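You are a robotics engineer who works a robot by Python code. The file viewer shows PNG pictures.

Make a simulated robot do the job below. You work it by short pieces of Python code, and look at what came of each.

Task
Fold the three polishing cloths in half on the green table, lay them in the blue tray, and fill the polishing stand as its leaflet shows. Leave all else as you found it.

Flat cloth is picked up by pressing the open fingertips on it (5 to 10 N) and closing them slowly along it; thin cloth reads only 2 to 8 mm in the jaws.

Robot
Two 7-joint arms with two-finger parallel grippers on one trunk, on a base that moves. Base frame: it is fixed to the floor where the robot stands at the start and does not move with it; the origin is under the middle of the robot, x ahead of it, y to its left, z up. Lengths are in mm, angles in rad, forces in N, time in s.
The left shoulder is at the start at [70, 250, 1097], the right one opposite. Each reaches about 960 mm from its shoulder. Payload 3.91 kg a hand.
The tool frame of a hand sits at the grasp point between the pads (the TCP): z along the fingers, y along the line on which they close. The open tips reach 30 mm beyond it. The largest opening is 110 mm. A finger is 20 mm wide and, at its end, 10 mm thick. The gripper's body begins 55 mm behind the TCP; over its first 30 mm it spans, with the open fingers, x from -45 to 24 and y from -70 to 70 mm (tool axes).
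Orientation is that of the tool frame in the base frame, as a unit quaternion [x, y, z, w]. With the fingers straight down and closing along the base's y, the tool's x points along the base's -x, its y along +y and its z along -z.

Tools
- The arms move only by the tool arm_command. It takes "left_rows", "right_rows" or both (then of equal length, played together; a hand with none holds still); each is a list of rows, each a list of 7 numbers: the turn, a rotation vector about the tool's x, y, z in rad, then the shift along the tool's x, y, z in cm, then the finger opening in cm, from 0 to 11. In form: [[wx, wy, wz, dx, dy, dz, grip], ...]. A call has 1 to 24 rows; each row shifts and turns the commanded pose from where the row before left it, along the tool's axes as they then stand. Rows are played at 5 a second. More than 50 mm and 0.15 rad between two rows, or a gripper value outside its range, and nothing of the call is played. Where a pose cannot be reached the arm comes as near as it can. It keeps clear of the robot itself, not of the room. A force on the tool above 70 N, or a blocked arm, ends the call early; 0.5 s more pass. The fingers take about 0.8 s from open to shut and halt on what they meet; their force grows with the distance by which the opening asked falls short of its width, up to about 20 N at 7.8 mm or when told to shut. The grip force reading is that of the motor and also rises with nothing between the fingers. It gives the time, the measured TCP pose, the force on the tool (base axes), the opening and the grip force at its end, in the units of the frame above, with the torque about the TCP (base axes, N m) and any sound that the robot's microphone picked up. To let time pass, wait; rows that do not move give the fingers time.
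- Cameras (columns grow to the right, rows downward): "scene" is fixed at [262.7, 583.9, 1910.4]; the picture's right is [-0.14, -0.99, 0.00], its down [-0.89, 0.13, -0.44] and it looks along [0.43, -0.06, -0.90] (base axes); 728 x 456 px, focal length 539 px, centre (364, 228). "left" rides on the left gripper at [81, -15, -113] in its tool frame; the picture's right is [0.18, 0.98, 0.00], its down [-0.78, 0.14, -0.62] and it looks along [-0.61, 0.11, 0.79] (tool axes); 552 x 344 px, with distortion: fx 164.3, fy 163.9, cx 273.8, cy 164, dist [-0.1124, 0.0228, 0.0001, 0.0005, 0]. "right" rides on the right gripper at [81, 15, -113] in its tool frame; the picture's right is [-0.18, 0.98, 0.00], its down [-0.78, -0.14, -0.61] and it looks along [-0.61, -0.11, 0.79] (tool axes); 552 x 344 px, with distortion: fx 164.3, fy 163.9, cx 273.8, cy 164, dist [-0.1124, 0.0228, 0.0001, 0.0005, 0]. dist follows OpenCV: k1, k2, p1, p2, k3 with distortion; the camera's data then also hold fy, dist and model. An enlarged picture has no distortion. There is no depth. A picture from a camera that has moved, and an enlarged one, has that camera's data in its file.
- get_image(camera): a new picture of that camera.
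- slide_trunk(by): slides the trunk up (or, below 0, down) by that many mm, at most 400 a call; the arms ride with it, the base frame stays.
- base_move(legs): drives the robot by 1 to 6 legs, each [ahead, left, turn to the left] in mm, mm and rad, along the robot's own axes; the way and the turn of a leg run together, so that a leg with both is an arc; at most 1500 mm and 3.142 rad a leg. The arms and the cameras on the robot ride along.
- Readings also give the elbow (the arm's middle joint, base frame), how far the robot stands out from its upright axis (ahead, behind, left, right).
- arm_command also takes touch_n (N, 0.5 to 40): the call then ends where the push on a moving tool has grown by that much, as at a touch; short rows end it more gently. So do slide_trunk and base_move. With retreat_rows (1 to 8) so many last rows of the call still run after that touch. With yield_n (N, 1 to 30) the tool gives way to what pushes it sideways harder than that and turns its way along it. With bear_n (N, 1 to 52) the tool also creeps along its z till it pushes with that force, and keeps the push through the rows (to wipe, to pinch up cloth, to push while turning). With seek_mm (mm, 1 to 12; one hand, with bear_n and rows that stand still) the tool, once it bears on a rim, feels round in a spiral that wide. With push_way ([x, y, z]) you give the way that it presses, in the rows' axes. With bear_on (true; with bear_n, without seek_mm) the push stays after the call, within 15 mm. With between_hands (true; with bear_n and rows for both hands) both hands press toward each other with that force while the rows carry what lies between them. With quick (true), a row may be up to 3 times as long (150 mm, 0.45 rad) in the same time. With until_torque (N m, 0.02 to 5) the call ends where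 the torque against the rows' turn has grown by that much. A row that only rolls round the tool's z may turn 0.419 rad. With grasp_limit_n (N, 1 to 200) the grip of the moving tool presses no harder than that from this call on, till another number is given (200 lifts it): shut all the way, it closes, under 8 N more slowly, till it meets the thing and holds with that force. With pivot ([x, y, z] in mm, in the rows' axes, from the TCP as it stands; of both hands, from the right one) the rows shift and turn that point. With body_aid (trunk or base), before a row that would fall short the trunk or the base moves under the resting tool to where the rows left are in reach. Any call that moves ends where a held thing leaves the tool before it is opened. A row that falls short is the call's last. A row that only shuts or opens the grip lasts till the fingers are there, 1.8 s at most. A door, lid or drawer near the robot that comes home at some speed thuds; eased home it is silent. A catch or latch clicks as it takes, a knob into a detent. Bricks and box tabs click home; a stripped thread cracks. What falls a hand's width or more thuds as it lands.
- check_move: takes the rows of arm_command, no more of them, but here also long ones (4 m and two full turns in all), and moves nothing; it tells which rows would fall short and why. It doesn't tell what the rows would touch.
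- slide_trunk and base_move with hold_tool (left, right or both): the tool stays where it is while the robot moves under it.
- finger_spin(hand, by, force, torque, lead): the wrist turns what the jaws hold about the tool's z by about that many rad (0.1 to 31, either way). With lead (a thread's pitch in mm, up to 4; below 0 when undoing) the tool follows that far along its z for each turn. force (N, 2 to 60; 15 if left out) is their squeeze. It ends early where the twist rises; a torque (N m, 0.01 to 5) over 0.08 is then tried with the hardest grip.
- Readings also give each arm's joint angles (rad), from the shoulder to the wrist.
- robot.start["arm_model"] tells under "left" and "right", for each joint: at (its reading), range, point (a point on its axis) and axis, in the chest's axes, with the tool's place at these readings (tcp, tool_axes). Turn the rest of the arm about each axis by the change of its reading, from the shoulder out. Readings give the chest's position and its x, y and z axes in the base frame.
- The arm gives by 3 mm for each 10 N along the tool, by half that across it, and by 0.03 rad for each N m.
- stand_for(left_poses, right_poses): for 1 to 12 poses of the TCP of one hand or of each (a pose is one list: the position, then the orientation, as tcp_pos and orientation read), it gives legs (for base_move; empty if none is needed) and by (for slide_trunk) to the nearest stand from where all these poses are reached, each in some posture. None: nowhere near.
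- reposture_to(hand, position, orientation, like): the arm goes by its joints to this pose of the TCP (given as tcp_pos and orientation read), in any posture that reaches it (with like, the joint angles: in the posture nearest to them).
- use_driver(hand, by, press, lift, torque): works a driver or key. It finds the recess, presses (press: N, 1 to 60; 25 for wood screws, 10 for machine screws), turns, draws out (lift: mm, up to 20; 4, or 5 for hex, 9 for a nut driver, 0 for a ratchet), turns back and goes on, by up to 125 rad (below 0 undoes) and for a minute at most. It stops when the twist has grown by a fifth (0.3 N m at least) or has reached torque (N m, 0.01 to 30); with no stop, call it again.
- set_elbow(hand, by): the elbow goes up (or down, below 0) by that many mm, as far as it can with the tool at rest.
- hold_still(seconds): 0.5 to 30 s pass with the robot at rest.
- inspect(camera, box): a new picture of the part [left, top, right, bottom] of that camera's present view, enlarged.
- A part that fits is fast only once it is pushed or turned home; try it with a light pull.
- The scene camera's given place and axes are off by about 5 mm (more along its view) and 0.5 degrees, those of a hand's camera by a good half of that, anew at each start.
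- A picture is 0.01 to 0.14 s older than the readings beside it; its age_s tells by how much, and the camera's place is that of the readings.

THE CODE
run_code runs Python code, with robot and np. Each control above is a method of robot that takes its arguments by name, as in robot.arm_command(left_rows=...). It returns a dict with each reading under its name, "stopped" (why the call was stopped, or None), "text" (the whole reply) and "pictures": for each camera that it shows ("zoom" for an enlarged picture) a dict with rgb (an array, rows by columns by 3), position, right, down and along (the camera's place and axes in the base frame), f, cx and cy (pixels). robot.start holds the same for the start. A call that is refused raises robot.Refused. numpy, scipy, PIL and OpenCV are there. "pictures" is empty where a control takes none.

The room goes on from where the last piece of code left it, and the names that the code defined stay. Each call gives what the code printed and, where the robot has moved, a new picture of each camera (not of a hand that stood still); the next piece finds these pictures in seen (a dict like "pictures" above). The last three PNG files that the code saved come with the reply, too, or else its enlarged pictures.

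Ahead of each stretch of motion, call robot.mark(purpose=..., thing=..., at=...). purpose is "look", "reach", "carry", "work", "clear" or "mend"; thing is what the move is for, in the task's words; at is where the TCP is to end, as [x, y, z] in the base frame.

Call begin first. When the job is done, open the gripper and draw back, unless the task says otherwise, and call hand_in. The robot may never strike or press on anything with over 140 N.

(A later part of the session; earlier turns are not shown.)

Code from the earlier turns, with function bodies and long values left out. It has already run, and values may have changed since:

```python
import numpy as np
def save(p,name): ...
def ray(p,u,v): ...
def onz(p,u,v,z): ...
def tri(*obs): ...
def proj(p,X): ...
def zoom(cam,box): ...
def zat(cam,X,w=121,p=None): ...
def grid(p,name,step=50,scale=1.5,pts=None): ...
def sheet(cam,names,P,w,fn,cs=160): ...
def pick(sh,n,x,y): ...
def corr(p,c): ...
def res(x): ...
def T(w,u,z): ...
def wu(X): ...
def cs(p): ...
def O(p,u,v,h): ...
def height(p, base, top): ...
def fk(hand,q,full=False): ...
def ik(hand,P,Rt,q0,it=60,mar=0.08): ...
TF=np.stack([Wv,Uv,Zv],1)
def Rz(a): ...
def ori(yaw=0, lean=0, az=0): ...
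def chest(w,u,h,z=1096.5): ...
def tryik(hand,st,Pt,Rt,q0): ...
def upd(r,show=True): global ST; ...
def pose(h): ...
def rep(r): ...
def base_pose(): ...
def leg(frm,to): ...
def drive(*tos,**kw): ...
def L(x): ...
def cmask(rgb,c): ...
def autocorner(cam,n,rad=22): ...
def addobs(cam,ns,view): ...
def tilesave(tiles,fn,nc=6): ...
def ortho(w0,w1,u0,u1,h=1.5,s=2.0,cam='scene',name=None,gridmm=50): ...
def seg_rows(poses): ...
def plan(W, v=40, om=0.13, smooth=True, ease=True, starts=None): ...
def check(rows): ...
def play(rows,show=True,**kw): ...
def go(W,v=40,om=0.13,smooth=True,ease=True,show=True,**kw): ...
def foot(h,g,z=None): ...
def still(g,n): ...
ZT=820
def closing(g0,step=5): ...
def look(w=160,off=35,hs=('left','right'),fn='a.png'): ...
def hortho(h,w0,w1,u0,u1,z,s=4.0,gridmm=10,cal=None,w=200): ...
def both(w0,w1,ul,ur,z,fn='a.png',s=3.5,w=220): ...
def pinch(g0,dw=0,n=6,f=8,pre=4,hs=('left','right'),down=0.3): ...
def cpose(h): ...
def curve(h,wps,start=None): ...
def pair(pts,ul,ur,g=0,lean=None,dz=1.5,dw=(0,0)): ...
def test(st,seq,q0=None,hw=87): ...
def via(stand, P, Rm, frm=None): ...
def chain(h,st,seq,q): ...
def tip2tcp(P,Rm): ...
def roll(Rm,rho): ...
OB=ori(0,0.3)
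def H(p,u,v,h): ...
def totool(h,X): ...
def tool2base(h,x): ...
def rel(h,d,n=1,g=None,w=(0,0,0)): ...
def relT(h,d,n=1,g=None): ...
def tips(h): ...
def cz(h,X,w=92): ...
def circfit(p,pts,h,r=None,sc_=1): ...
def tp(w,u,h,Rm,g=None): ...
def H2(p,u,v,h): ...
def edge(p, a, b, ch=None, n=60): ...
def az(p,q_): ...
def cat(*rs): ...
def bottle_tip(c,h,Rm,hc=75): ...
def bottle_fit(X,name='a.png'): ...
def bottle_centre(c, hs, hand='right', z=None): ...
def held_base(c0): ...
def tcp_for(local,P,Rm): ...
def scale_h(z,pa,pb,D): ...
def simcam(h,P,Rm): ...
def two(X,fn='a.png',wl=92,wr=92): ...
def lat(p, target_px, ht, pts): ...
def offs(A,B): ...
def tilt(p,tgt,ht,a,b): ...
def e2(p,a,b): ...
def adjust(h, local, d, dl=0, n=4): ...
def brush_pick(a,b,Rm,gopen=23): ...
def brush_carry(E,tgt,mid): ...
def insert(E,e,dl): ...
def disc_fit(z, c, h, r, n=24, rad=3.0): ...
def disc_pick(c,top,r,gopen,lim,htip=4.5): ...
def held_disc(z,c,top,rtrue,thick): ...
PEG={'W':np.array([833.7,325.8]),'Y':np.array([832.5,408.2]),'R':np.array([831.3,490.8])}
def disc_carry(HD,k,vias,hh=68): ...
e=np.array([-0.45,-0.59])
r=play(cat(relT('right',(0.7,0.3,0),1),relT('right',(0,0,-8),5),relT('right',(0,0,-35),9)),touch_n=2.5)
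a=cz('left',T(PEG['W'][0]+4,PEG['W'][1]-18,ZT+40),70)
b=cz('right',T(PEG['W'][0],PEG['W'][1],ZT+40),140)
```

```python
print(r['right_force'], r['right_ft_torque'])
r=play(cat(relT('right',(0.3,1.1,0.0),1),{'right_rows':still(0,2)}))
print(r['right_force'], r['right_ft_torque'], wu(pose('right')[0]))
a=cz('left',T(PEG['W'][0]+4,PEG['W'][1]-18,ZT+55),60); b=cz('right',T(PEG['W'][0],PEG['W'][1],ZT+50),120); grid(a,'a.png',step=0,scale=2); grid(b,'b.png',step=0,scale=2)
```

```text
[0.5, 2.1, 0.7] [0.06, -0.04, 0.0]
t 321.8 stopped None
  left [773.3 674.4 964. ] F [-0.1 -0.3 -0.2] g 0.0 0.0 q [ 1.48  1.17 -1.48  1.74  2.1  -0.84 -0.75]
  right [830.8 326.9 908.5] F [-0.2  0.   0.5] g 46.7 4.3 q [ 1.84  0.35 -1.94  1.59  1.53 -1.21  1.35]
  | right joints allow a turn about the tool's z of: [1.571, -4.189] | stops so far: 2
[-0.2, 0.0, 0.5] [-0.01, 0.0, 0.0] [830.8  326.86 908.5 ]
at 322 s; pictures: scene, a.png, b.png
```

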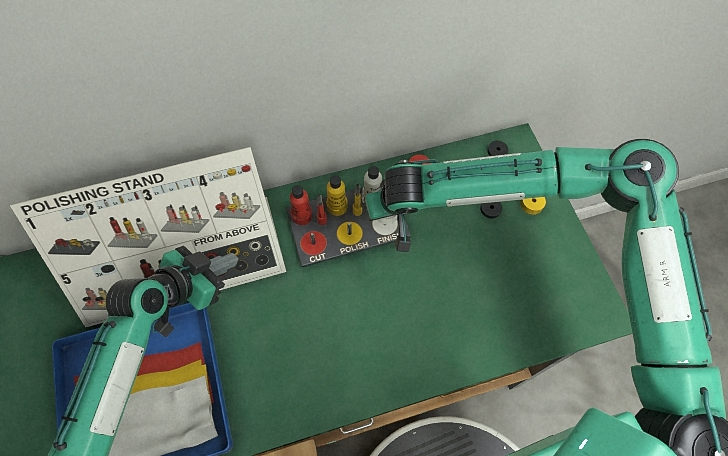

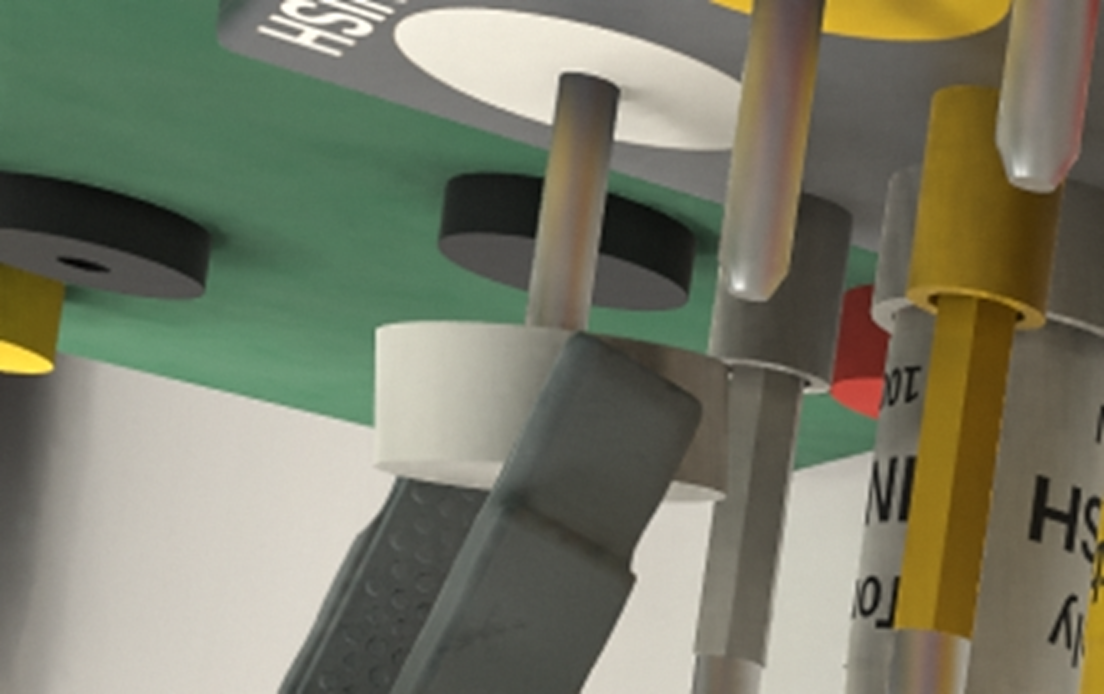

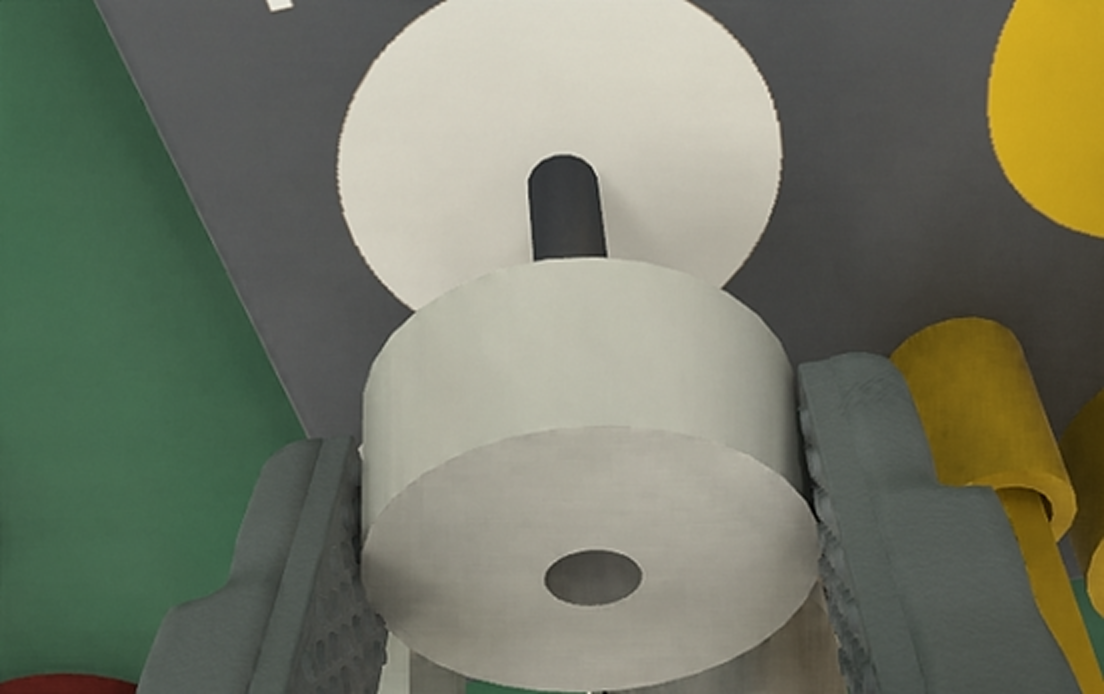

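```python
r=play(cat(relT('right',(0.2,0.6,-1.5),1),relT('right',(0,0,-7),3),relT('right',(0,0,-35),9)),touch_n=3)
print(r['right_force'], r['right_ft_torque'], wu(pose('right')[0]))
a=cz('left',T(PEG['W'][0]+4,PEG['W'][1]-18,ZT+40),70); b=cz('right',T(PEG['W'][0],PEG['W'][1],ZT+40),140); grid(a,'a.png',step=0,scale=2); grid(b,'b.png',step=0,scale=2)
```

```text
t 322.9 stopped stopped in row 3 (right hand): the force on the tool changed by as much as was asked; the commanded pose now lies on the row's line, as far along as the tool got
  left [773.2 674.4 963.9] F [-0.2 -0.3 -0.2] g 0.0 0.0 q [ 1.48  1.17 -1.48  1.74  2.1  -0.84 -0.75]
  right [830.9 328.2 907.9] F [-0.2 -0.2  0.3] g 46.7 4.5 q [ 1.84  0.35 -1.94  1.59  1.53 -1.21  1.35]
  | right joints allow a turn about the tool's z of: [1.571, -4.189] | stops so far: 2 | stopped in row 3 (right hand): the force on the tool changed by as much as was asked; the commanded pose now lies on the row's line, as far along as the tool got
[-0.2, -0.2, 0.3] [0.0, 0.03, 0.0] [830.89 328.16 907.9 ]
at 323 s; pictures: scene, a.png, b.png
```

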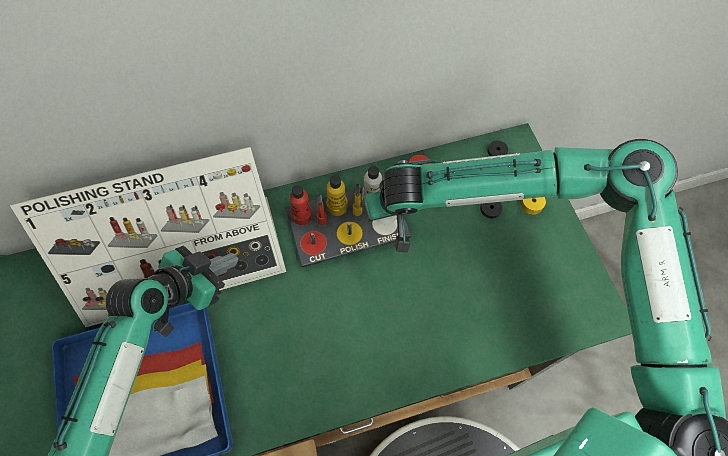

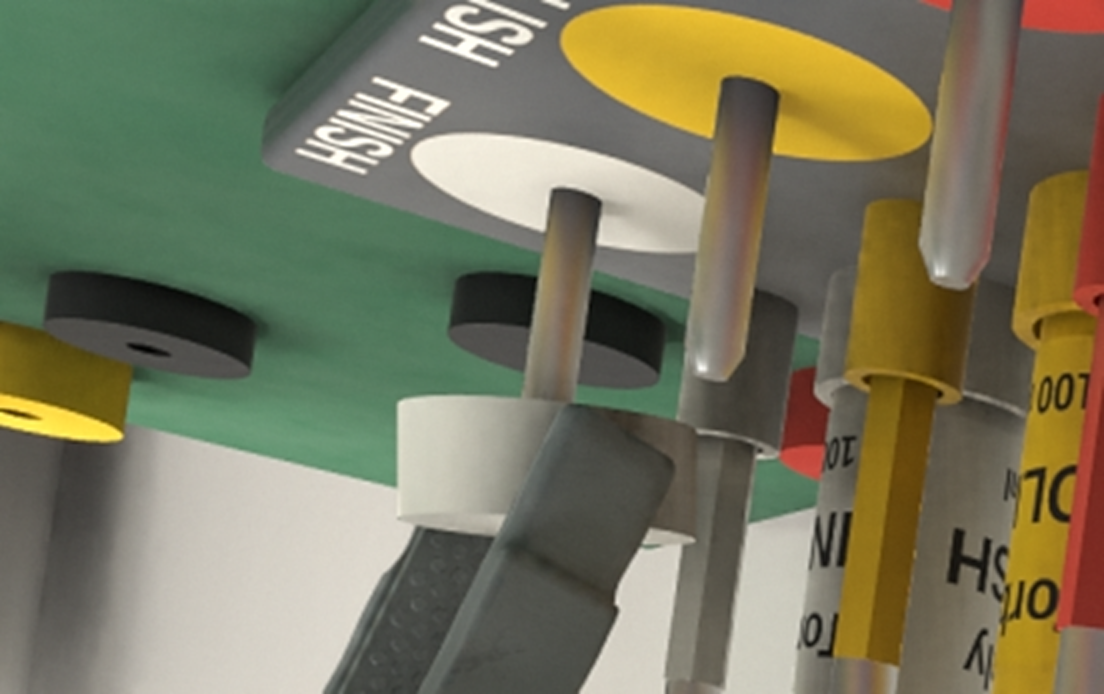

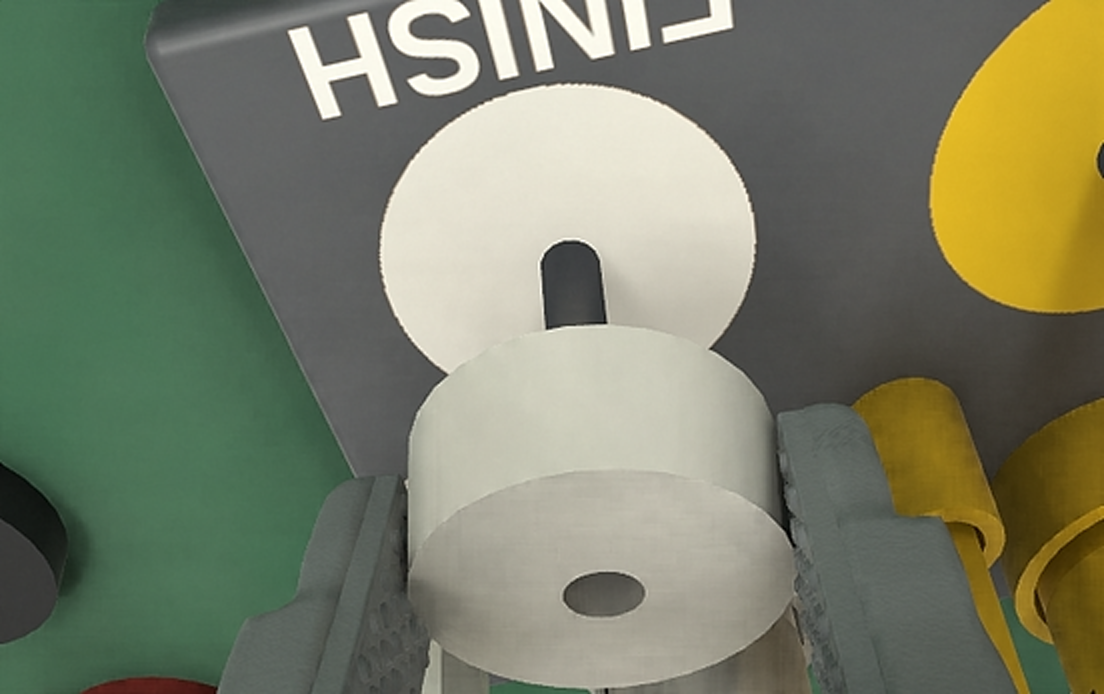

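```python
p1=cz('right',T(PEG['W'][0]+1.5,PEG['W'][1]+0.5,ZT+40),93); grid(p1,'a.png',step=50,scale=2)
p2=cz('right',T(PEG['W'][0],PEG['W'][1]+1,ZT+66),93); grid(p2,'b.png',step=50,scale=2)
print(p1['f'],p2['f'])
```

```text
943.5 954.9
at 323 s; pictures: a.png, b.png
```

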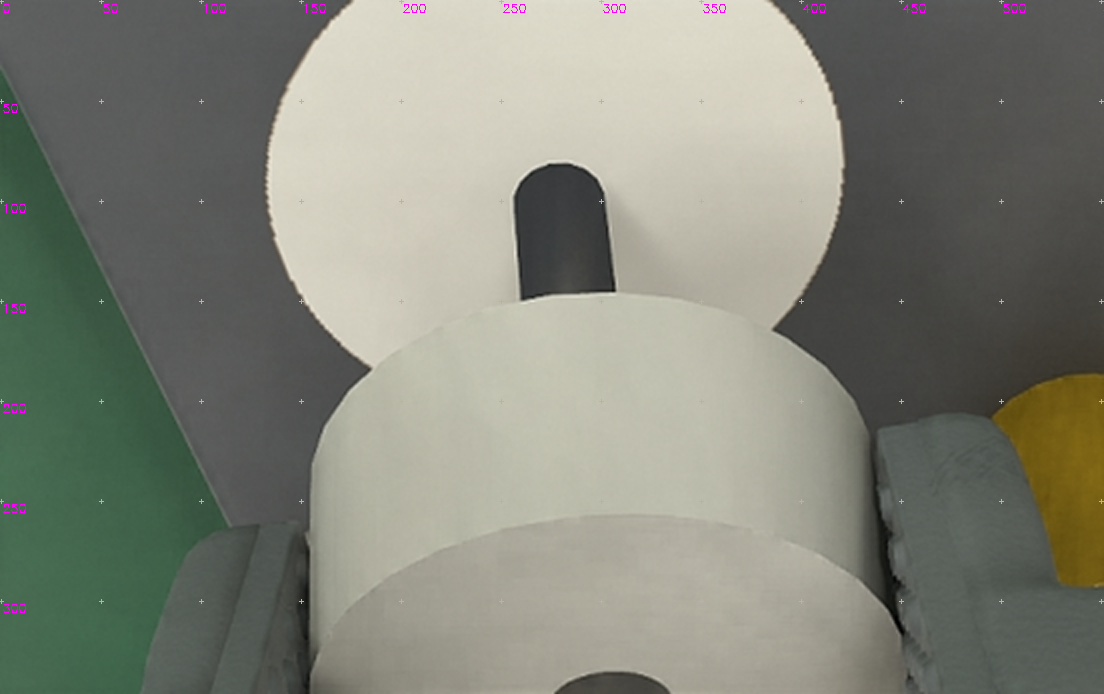

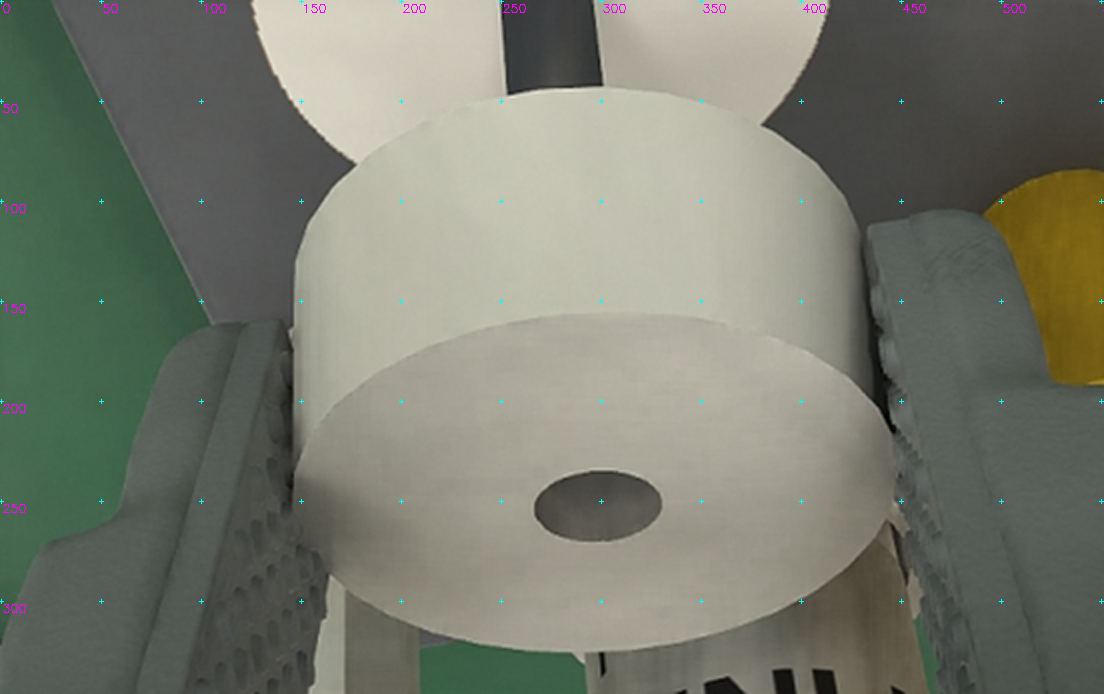

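```python
p,Rm=pose('right')
piv=Rm.T@(T(835.3,327.6,ZT+53)-p); print(piv)
d=Rm.T@(TF@np.array([0,-0.5,0]))
r=robot.arm_command(right_rows=[[0,-0.07,0,d[0]/20,d[1]/20,d[2]/20,0]]*2,pivot=[float(x) for x in piv]); upd(r,True)
r=play(cat(relT('right',(0,0,-8),3),relT('right',(0,0,-35),9)),touch_n=6)
print(r['right_force'], r['right_ft_torque'], wu(pose('right')[0]))
a=cz('left',T(PEG['W'][0]+4,PEG['W'][1]-18,ZT+40),70); b=cz('right',T(PEG['W'][0],PEG['W'][1],ZT+40),140); grid(a,'a.png',step=0,scale=2); grid(b,'b.png',step=0,scale=2)
```

```text
[ 5.9  -0.74 34.68]
t 323.7 stopped None
  left [773.3 674.6 963.9] F [-0.1 -0.2 -0.3] g 0.0 0.1 q [ 1.48  1.17 -1.48  1.74  2.1  -0.84 -0.75]
  right [826.3 327.3 906.6] F [-0.  -0.2  0.7] g 46.7 4.6 q [ 1.86  0.36 -1.98  1.69  1.35 -1.17  1.5 ]
  | right joints allow a turn about the tool's z of: [1.571, -4.538] | stops so far: 2
t 326.3 stopped None
  left [773.2 674.4 964. ] F [-0.2 -0.2 -0.3] g 0.0 0.1 q [ 1.48  1.17 -1.48  1.74  2.1  -0.84 -0.75]
  right [825.5 327.8 865.7] F [ 0.3 -0.7  4.2] g 47.0 4.4 q [ 1.8   0.34 -2.02  1.68  1.28 -1.13  1.54]
  | right joints allow a turn about the tool's z of: [1.571, -4.538] | stops so far: 2
[0.4, -0.6, 4.2] [-0.11, -0.03, 0.0] [825.49 327.83 865.7 ]
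at 326 s; pictures: scene, right, a.png, b.png
```

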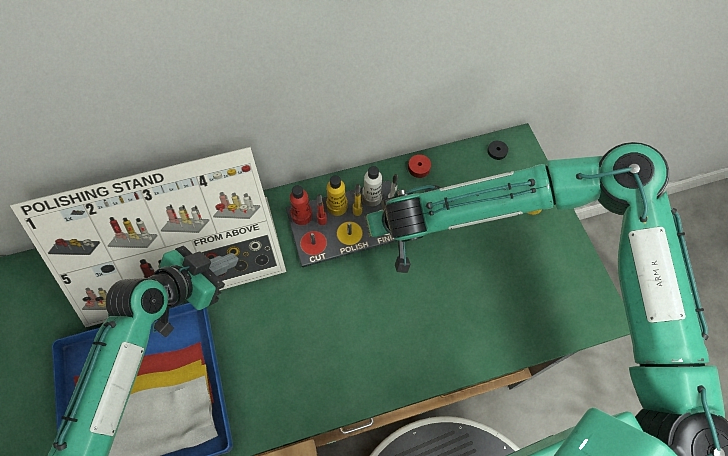

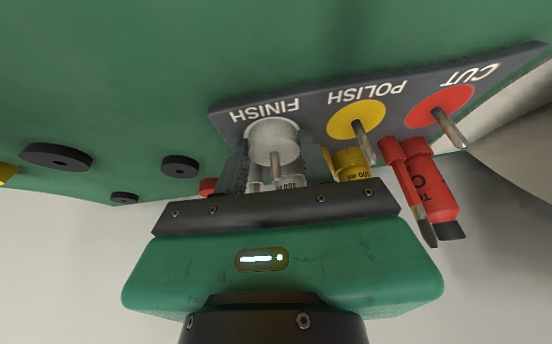

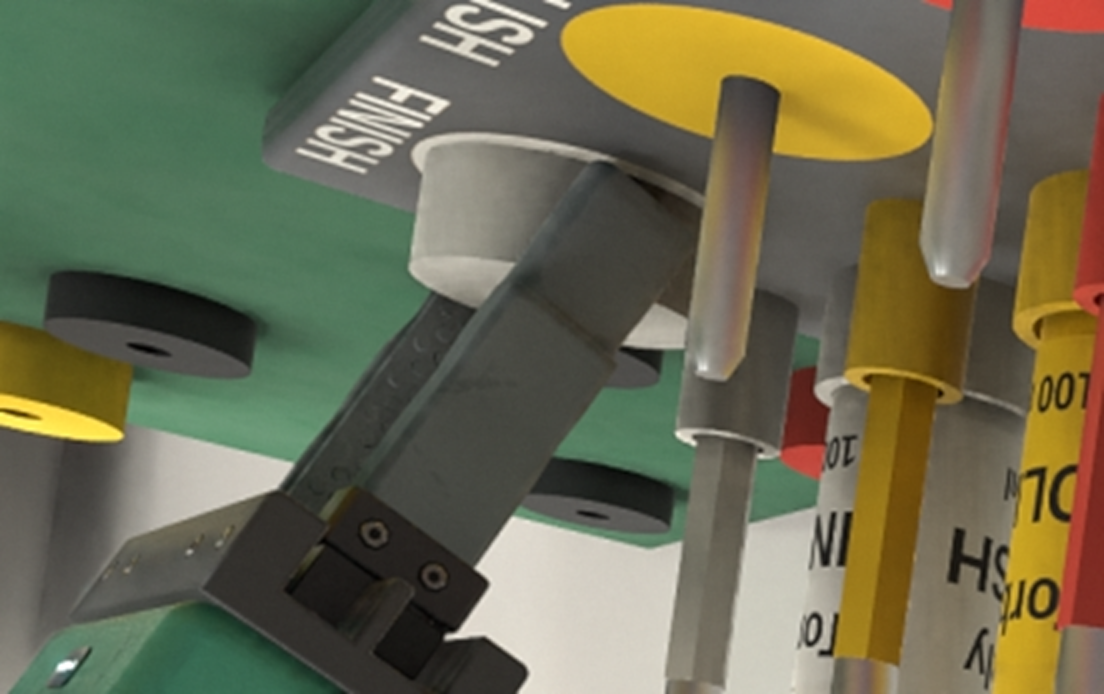

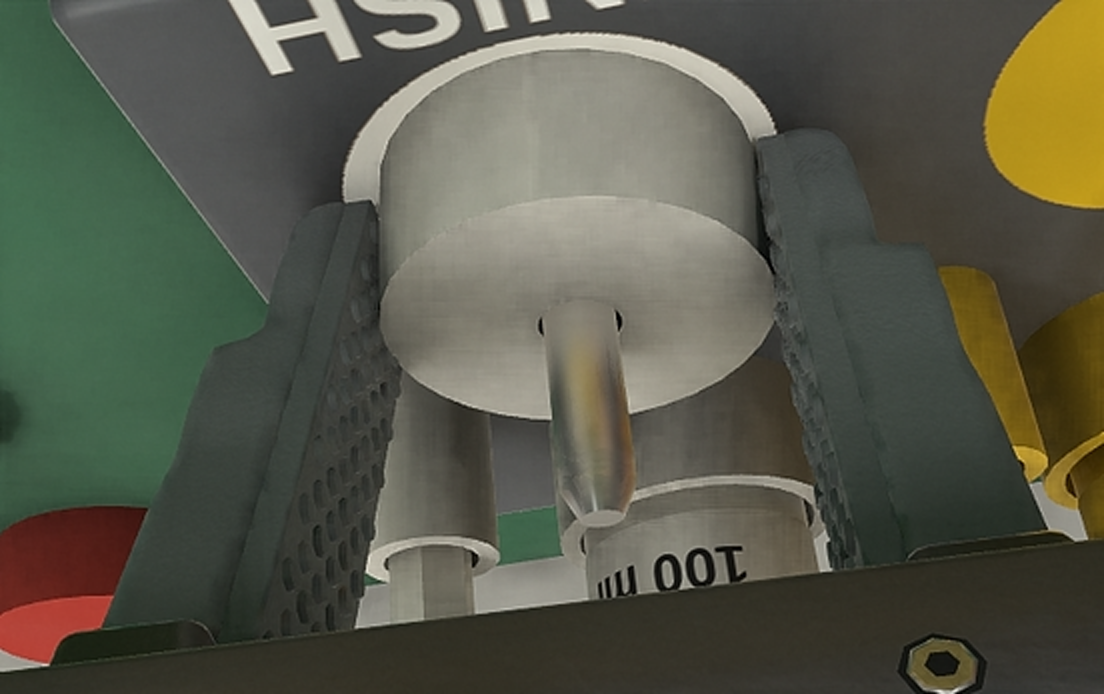

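```python
t0=tips('right'); print(t0)
robot.mark(purpose='clear',thing='white pad',at=L(T(t0[0]-20,t0[1],ZT+75)))
play({'right_rows':still(64,1)},show=False)
Rn=pose('right')[1]
cY=(793.5,-14)
robot.mark(purpose='reach',thing='yellow pad',at=L(tp(*bottle_tip(cY,50,OB,12),OB,68)[0]))
W={'right':[tp(t0[0]-5,t0[1],44,Rn,64),tp(808,300,76,OB,68),tp(792,140,70,OB,68),tp(*bottle_tip(cY,50,OB,12),OB,68)]}
rows=plan(W,v=[22,30,44,36]); c=check(rows)
if 'every row' in c['text']:
    play(rows)
    z=cz('right',T(cY[0],cY[1],ZT+20),100); grid(z,'a.png',step=0,scale=2)
    a=cz('left',T(PEG['W'][0]+4,PEG['W'][1]-18,ZT+35),70); grid(a,'b.png',step=0,scale=2)
```

```text
[838.24 327.9  838.55]
check: every row is in reach
t 330.1 stopped None
  left [773.6 673.7 963.9] F [-0.1 -0.2 -0.1] g 0.0 0.0 q [ 1.48  1.17 -1.48  1.74  2.1  -0.84 -0.75]
  right [772.9 -15.2 897.5] F [-0.2  0.1  0.5] g 66.9 0.1 q [ 1.98  1.18 -2.1   1.96  1.42 -1.18  0.91]
  | right joints allow a turn about the tool's z of: [2.094, -3.84] | stops so far: 2
at 330 s; pictures: scene, right, a.png, b.png
```

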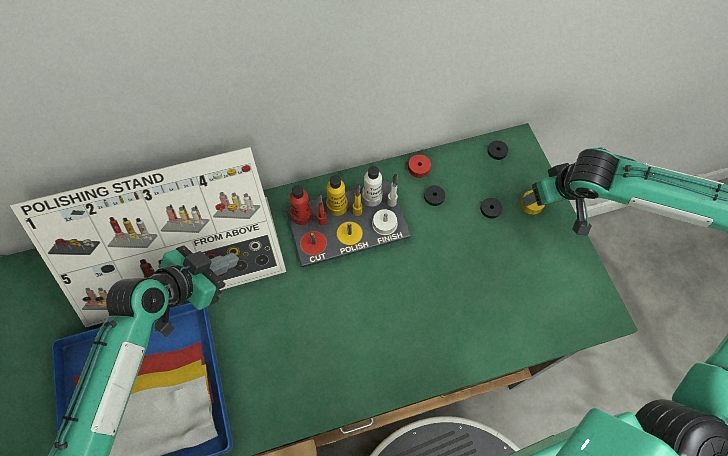

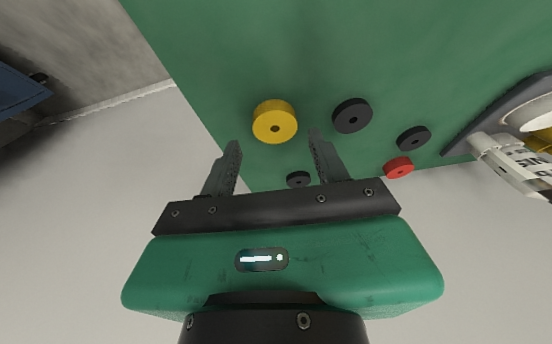

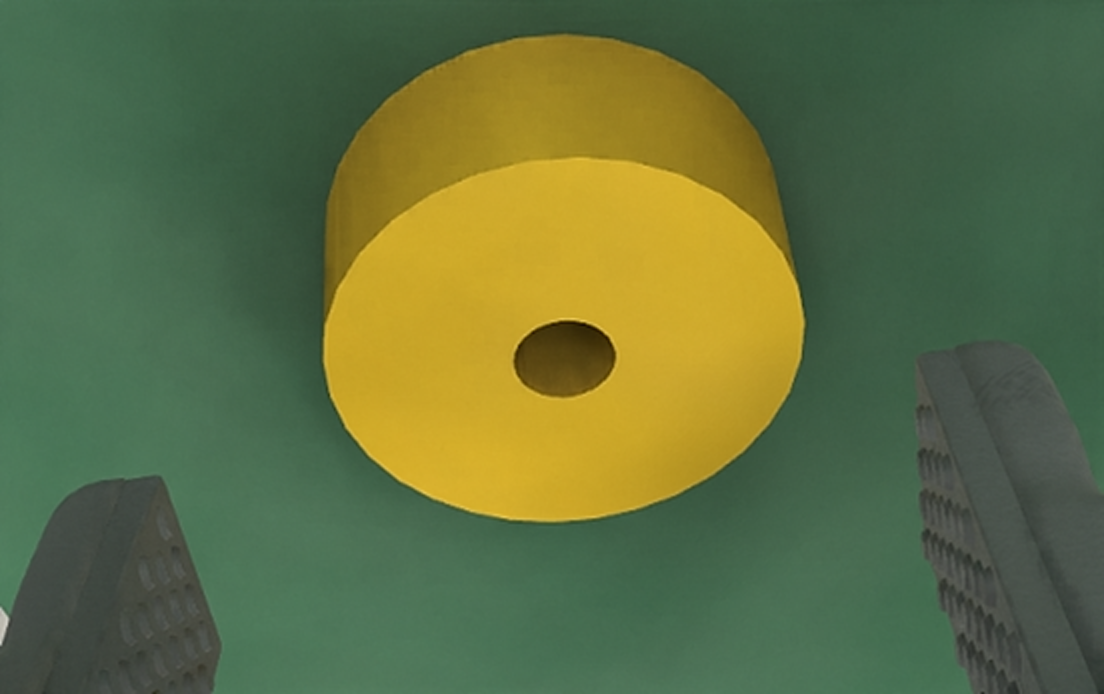

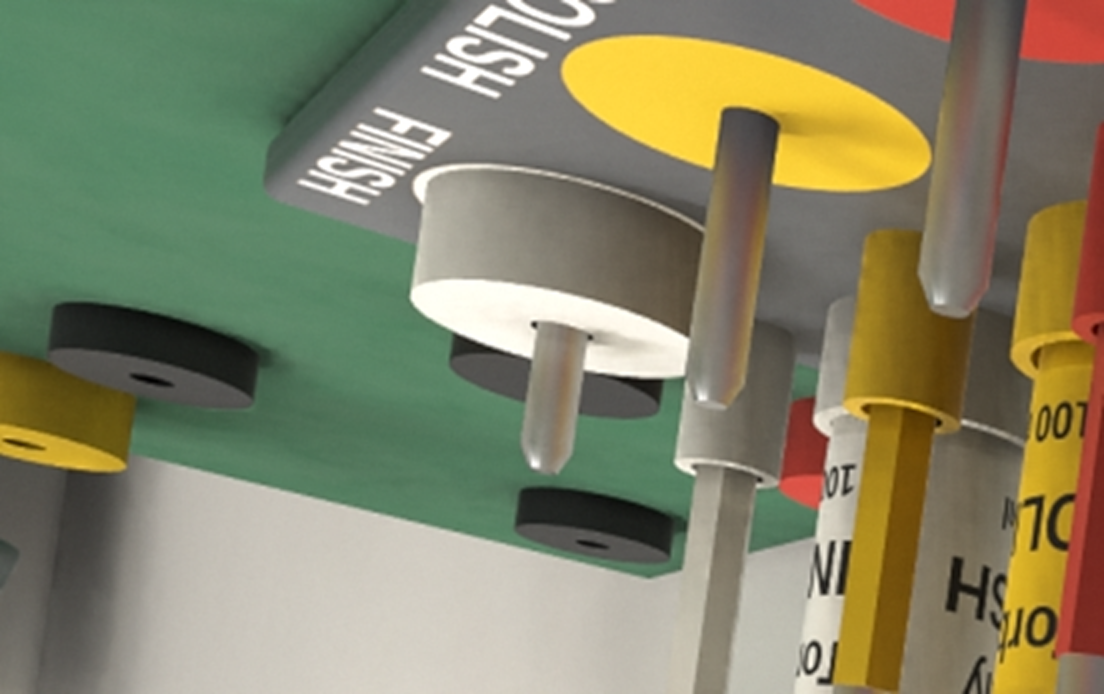

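```python
hY=H2(z,565,359,20); print(hY, disc_fit(z,hY[:2],20,25.5))
cY=hY[:2]
robot.mark(purpose='reach',thing='yellow pad',at=L(tp(*bottle_tip(cY,4.5,OB,12),OB,66)[0]))
z=disc_pick(cY,20,26,66,8); PB=pose('right'); grid(z,'a.png',step=0,scale=2)
```

```text
[790.26 -13.72 840.  ] (array([790.27, -13.88]), np.float64(25.234308106772616), np.float64(0.14))
t 334.4 stopped None
  left [773.6 673.5 964. ] F [-0.3 -0.3 -0.4] g 0.0 0.1 q [ 1.48  1.17 -1.48  1.74  2.1  -0.84 -0.75]
  right [783.5 -12.7 853.4] F [-0.2  0.1  0.3] g 47.0 5.7 q [ 1.9   1.14 -2.14  1.92  1.36 -1.08  0.93]
  | right joints allow a turn about the tool's z of: [2.094, -3.84] | stops so far: 2
at 334 s; pictures: scene, right, a.png
```

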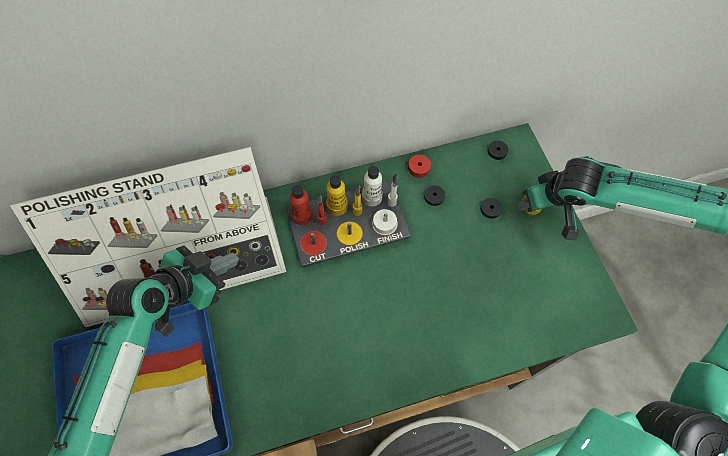

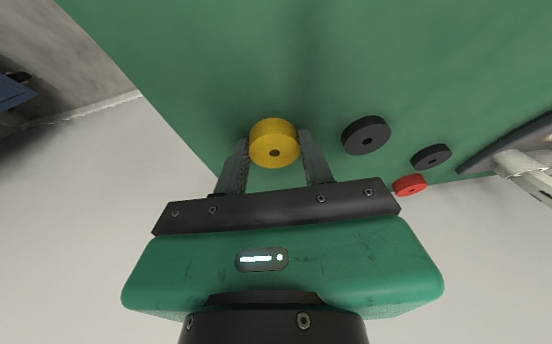

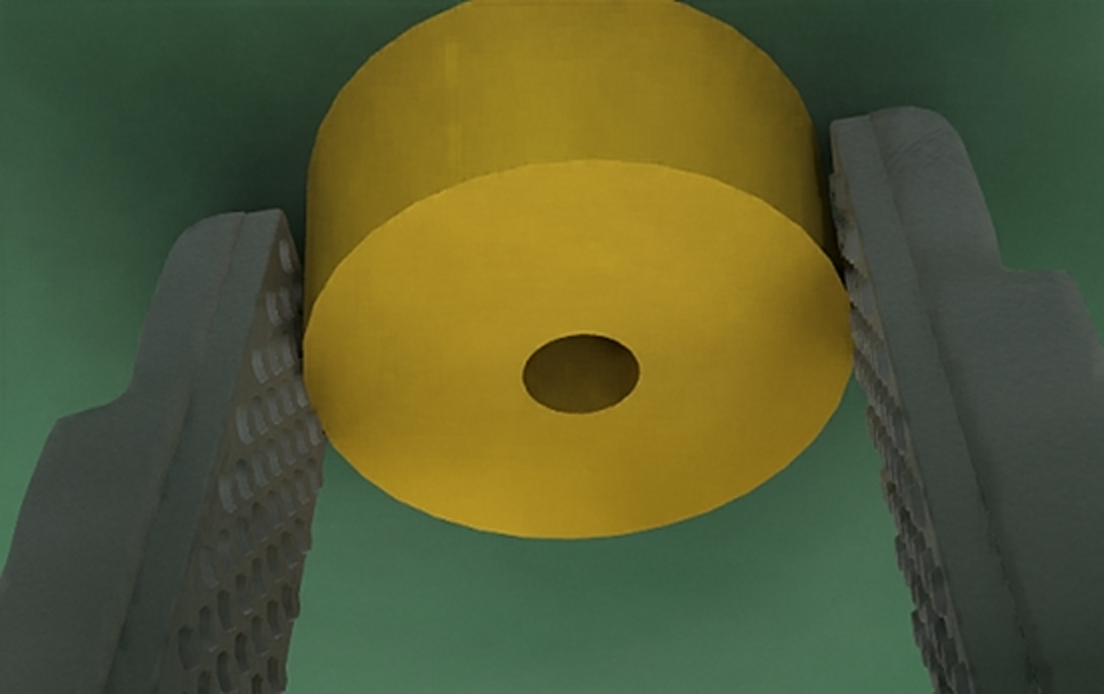

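```python
hY=H2(z,581,374,20); HD=(T(hY[0],hY[1],ZT)-PB[0])@PB[1]; print(hY,HD)
PEG0=dict(PEG)
for k in PEG: PEG[k]=(PEG0[k][0]+1.0,PEG0[k][1]+2.0)
robot.mark(purpose='carry',thing='yellow pad onto the yellow peg',at=L(tcp_for(HD,(PEG['Y'][0],PEG['Y'][1],ZT+12),OB)))
za,zb=disc_carry(HD,'Y',[(790,120,62),(800,320,76),(826,396,74)],hh=66)
print(wu(tool2base('right',HD)[0]))
```

```text
[790.01 -12.2  840.  ] [ 3.65  0.31 33.84]
check: every row is in reach
t 337.9 stopped None
  left [773.4 674.  963.9] F [-0.3 -0.3 -0.3] g 0.0 0.1 q [ 1.48  1.17 -1.48  1.74  2.1  -0.84 -0.75]
  right [827.8 410.  918.8] F [-0.2  0.1  0.4] g 45.8 6.9 q [ 1.83  0.16 -1.91  1.44  1.56 -1.25  1.38]
  | right joints allow a turn about the tool's z of: [1.571, -4.363] | stops so far: 2
[834.38 410.34 885.41]
at 338 s; pictures: scene, right, a.png, b.png
```

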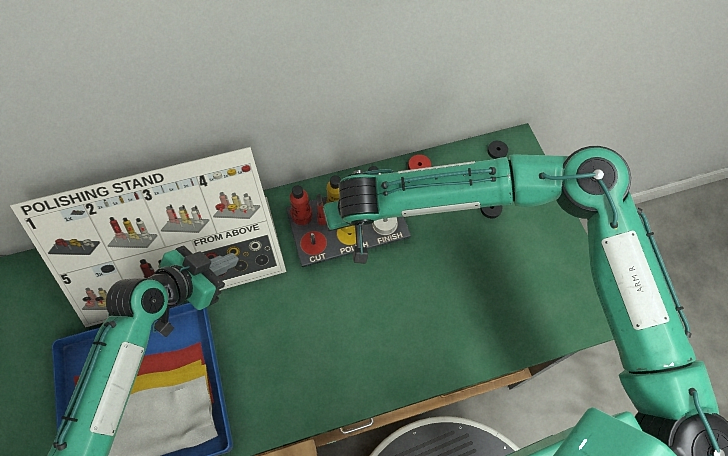

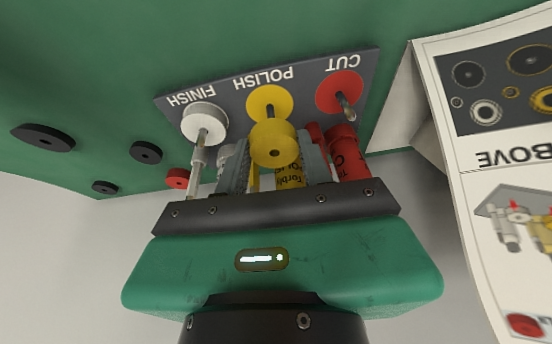

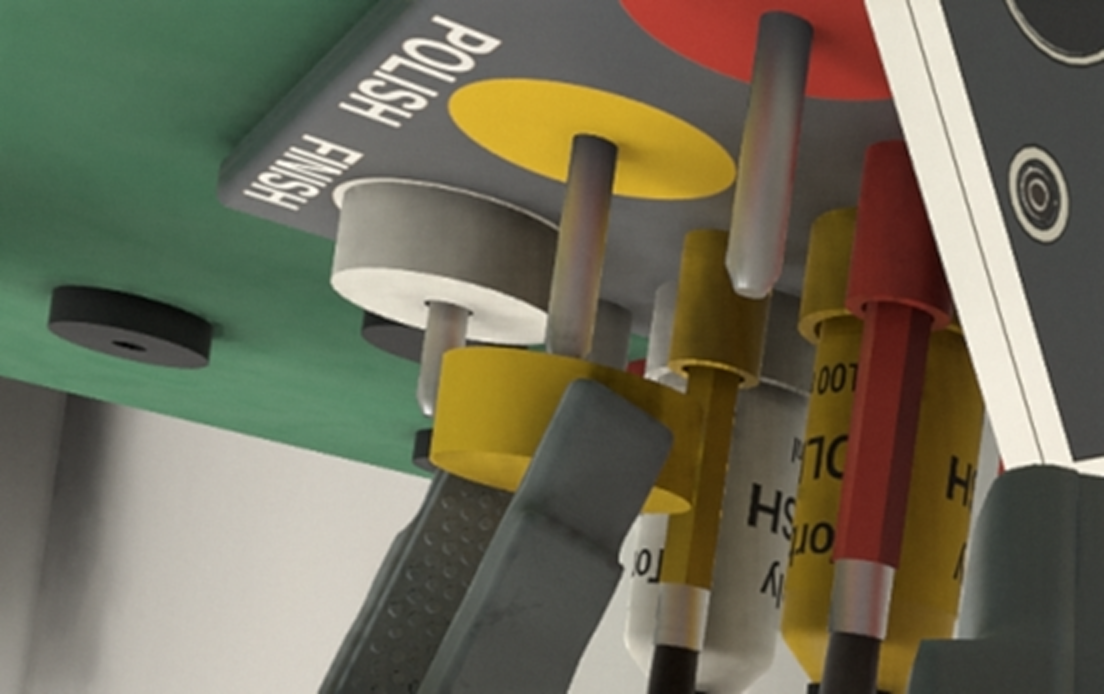

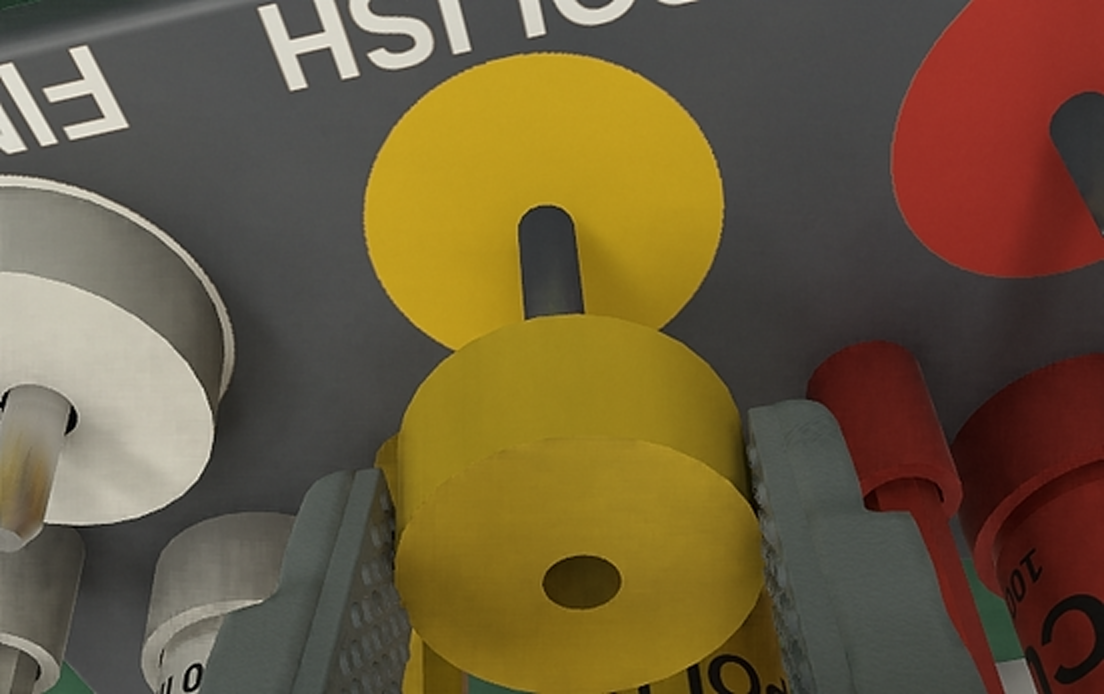

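```python
def views(k,hl=55,wl=56):
    a=cz('left',T(PEG[k][0]-6,PEG[k][1]+3,ZT+hl),wl); b=cz('right',T(PEG[k][0],PEG[k][1],ZT+52),100); grid(a,'a.png',step=0,scale=2); grid(b,'b.png',step=0,scale=2); return a,b
za,zb=views('Y')
```

```text
at 338 s; pictures: a.png, b.png
```

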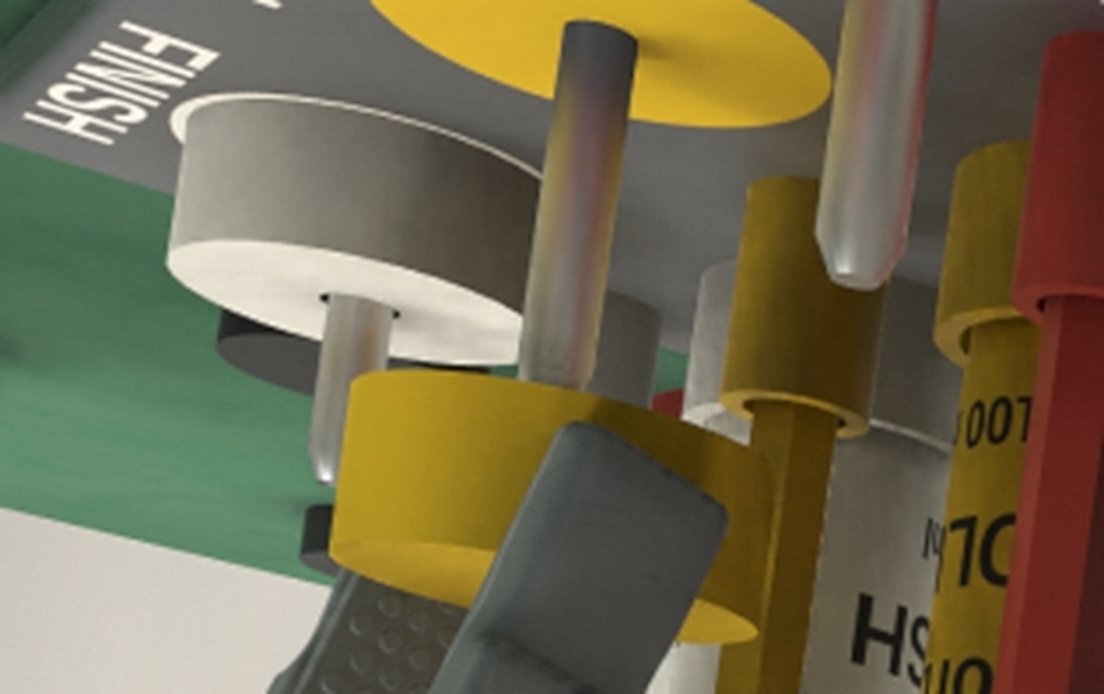

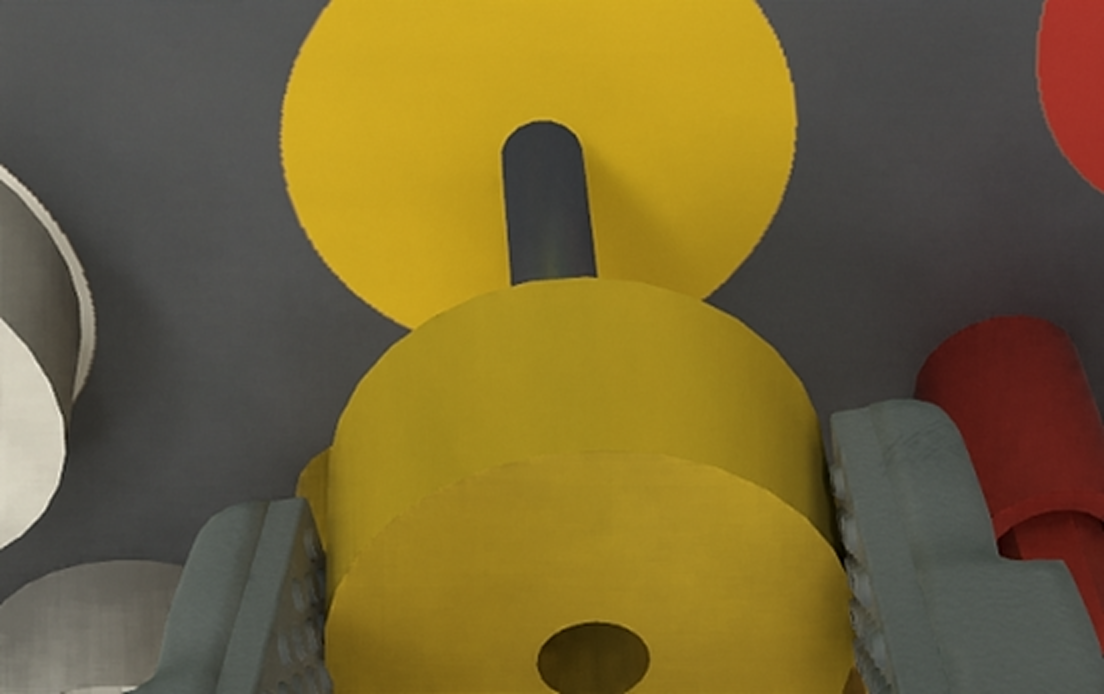

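```python
print(wu(pose('right')[0]))
r=play(cat(relT('right',(-1.75,-0.35,-1.5),1),relT('right',(0,0,-12),5),relT('right',(0,0,-39.5),9)),touch_n=6)
print(r['right_force'], r['right_ft_torque'], wu(pose('right')[0]), wu(tool2base('right',HD)[0]))
za,zb=views('Y',40,70)
```

```text
[827.8  409.95 918.8 ]
t 341.7 stopped stopped in row 15 (right hand): the force on the tool changed by as much as was asked; the commanded pose now lies on the row's line, as far along as the tool got
  left [773.7 674.3 963.5] F [-0.4 -0.1 -0.4] g 0.0 0.0 q [ 1.48  1.17 -1.48  1.74  2.1  -0.84 -0.75]
  right [825.7 410.1 869.1] F [ 0.2 -0.   0.5] g 45.4 7.1 q [ 1.77  0.15 -1.95  1.44  1.5  -1.19  1.42]
  | right joints allow a turn about the tool's z of: [1.571, -4.363] | stops so far: 2 | stopped in row 15 (right hand): the force on the tool changed by as much as was asked; the commanded pose now lies on the row's line, as far along as the tool got
[0.2, 0.0, 0.5] [0.01, 0.02, 0.01] [825.69 410.06 869.1 ] [832.34 410.44 835.72]
at 342 s; pictures: scene, right, a.png, b.png
```

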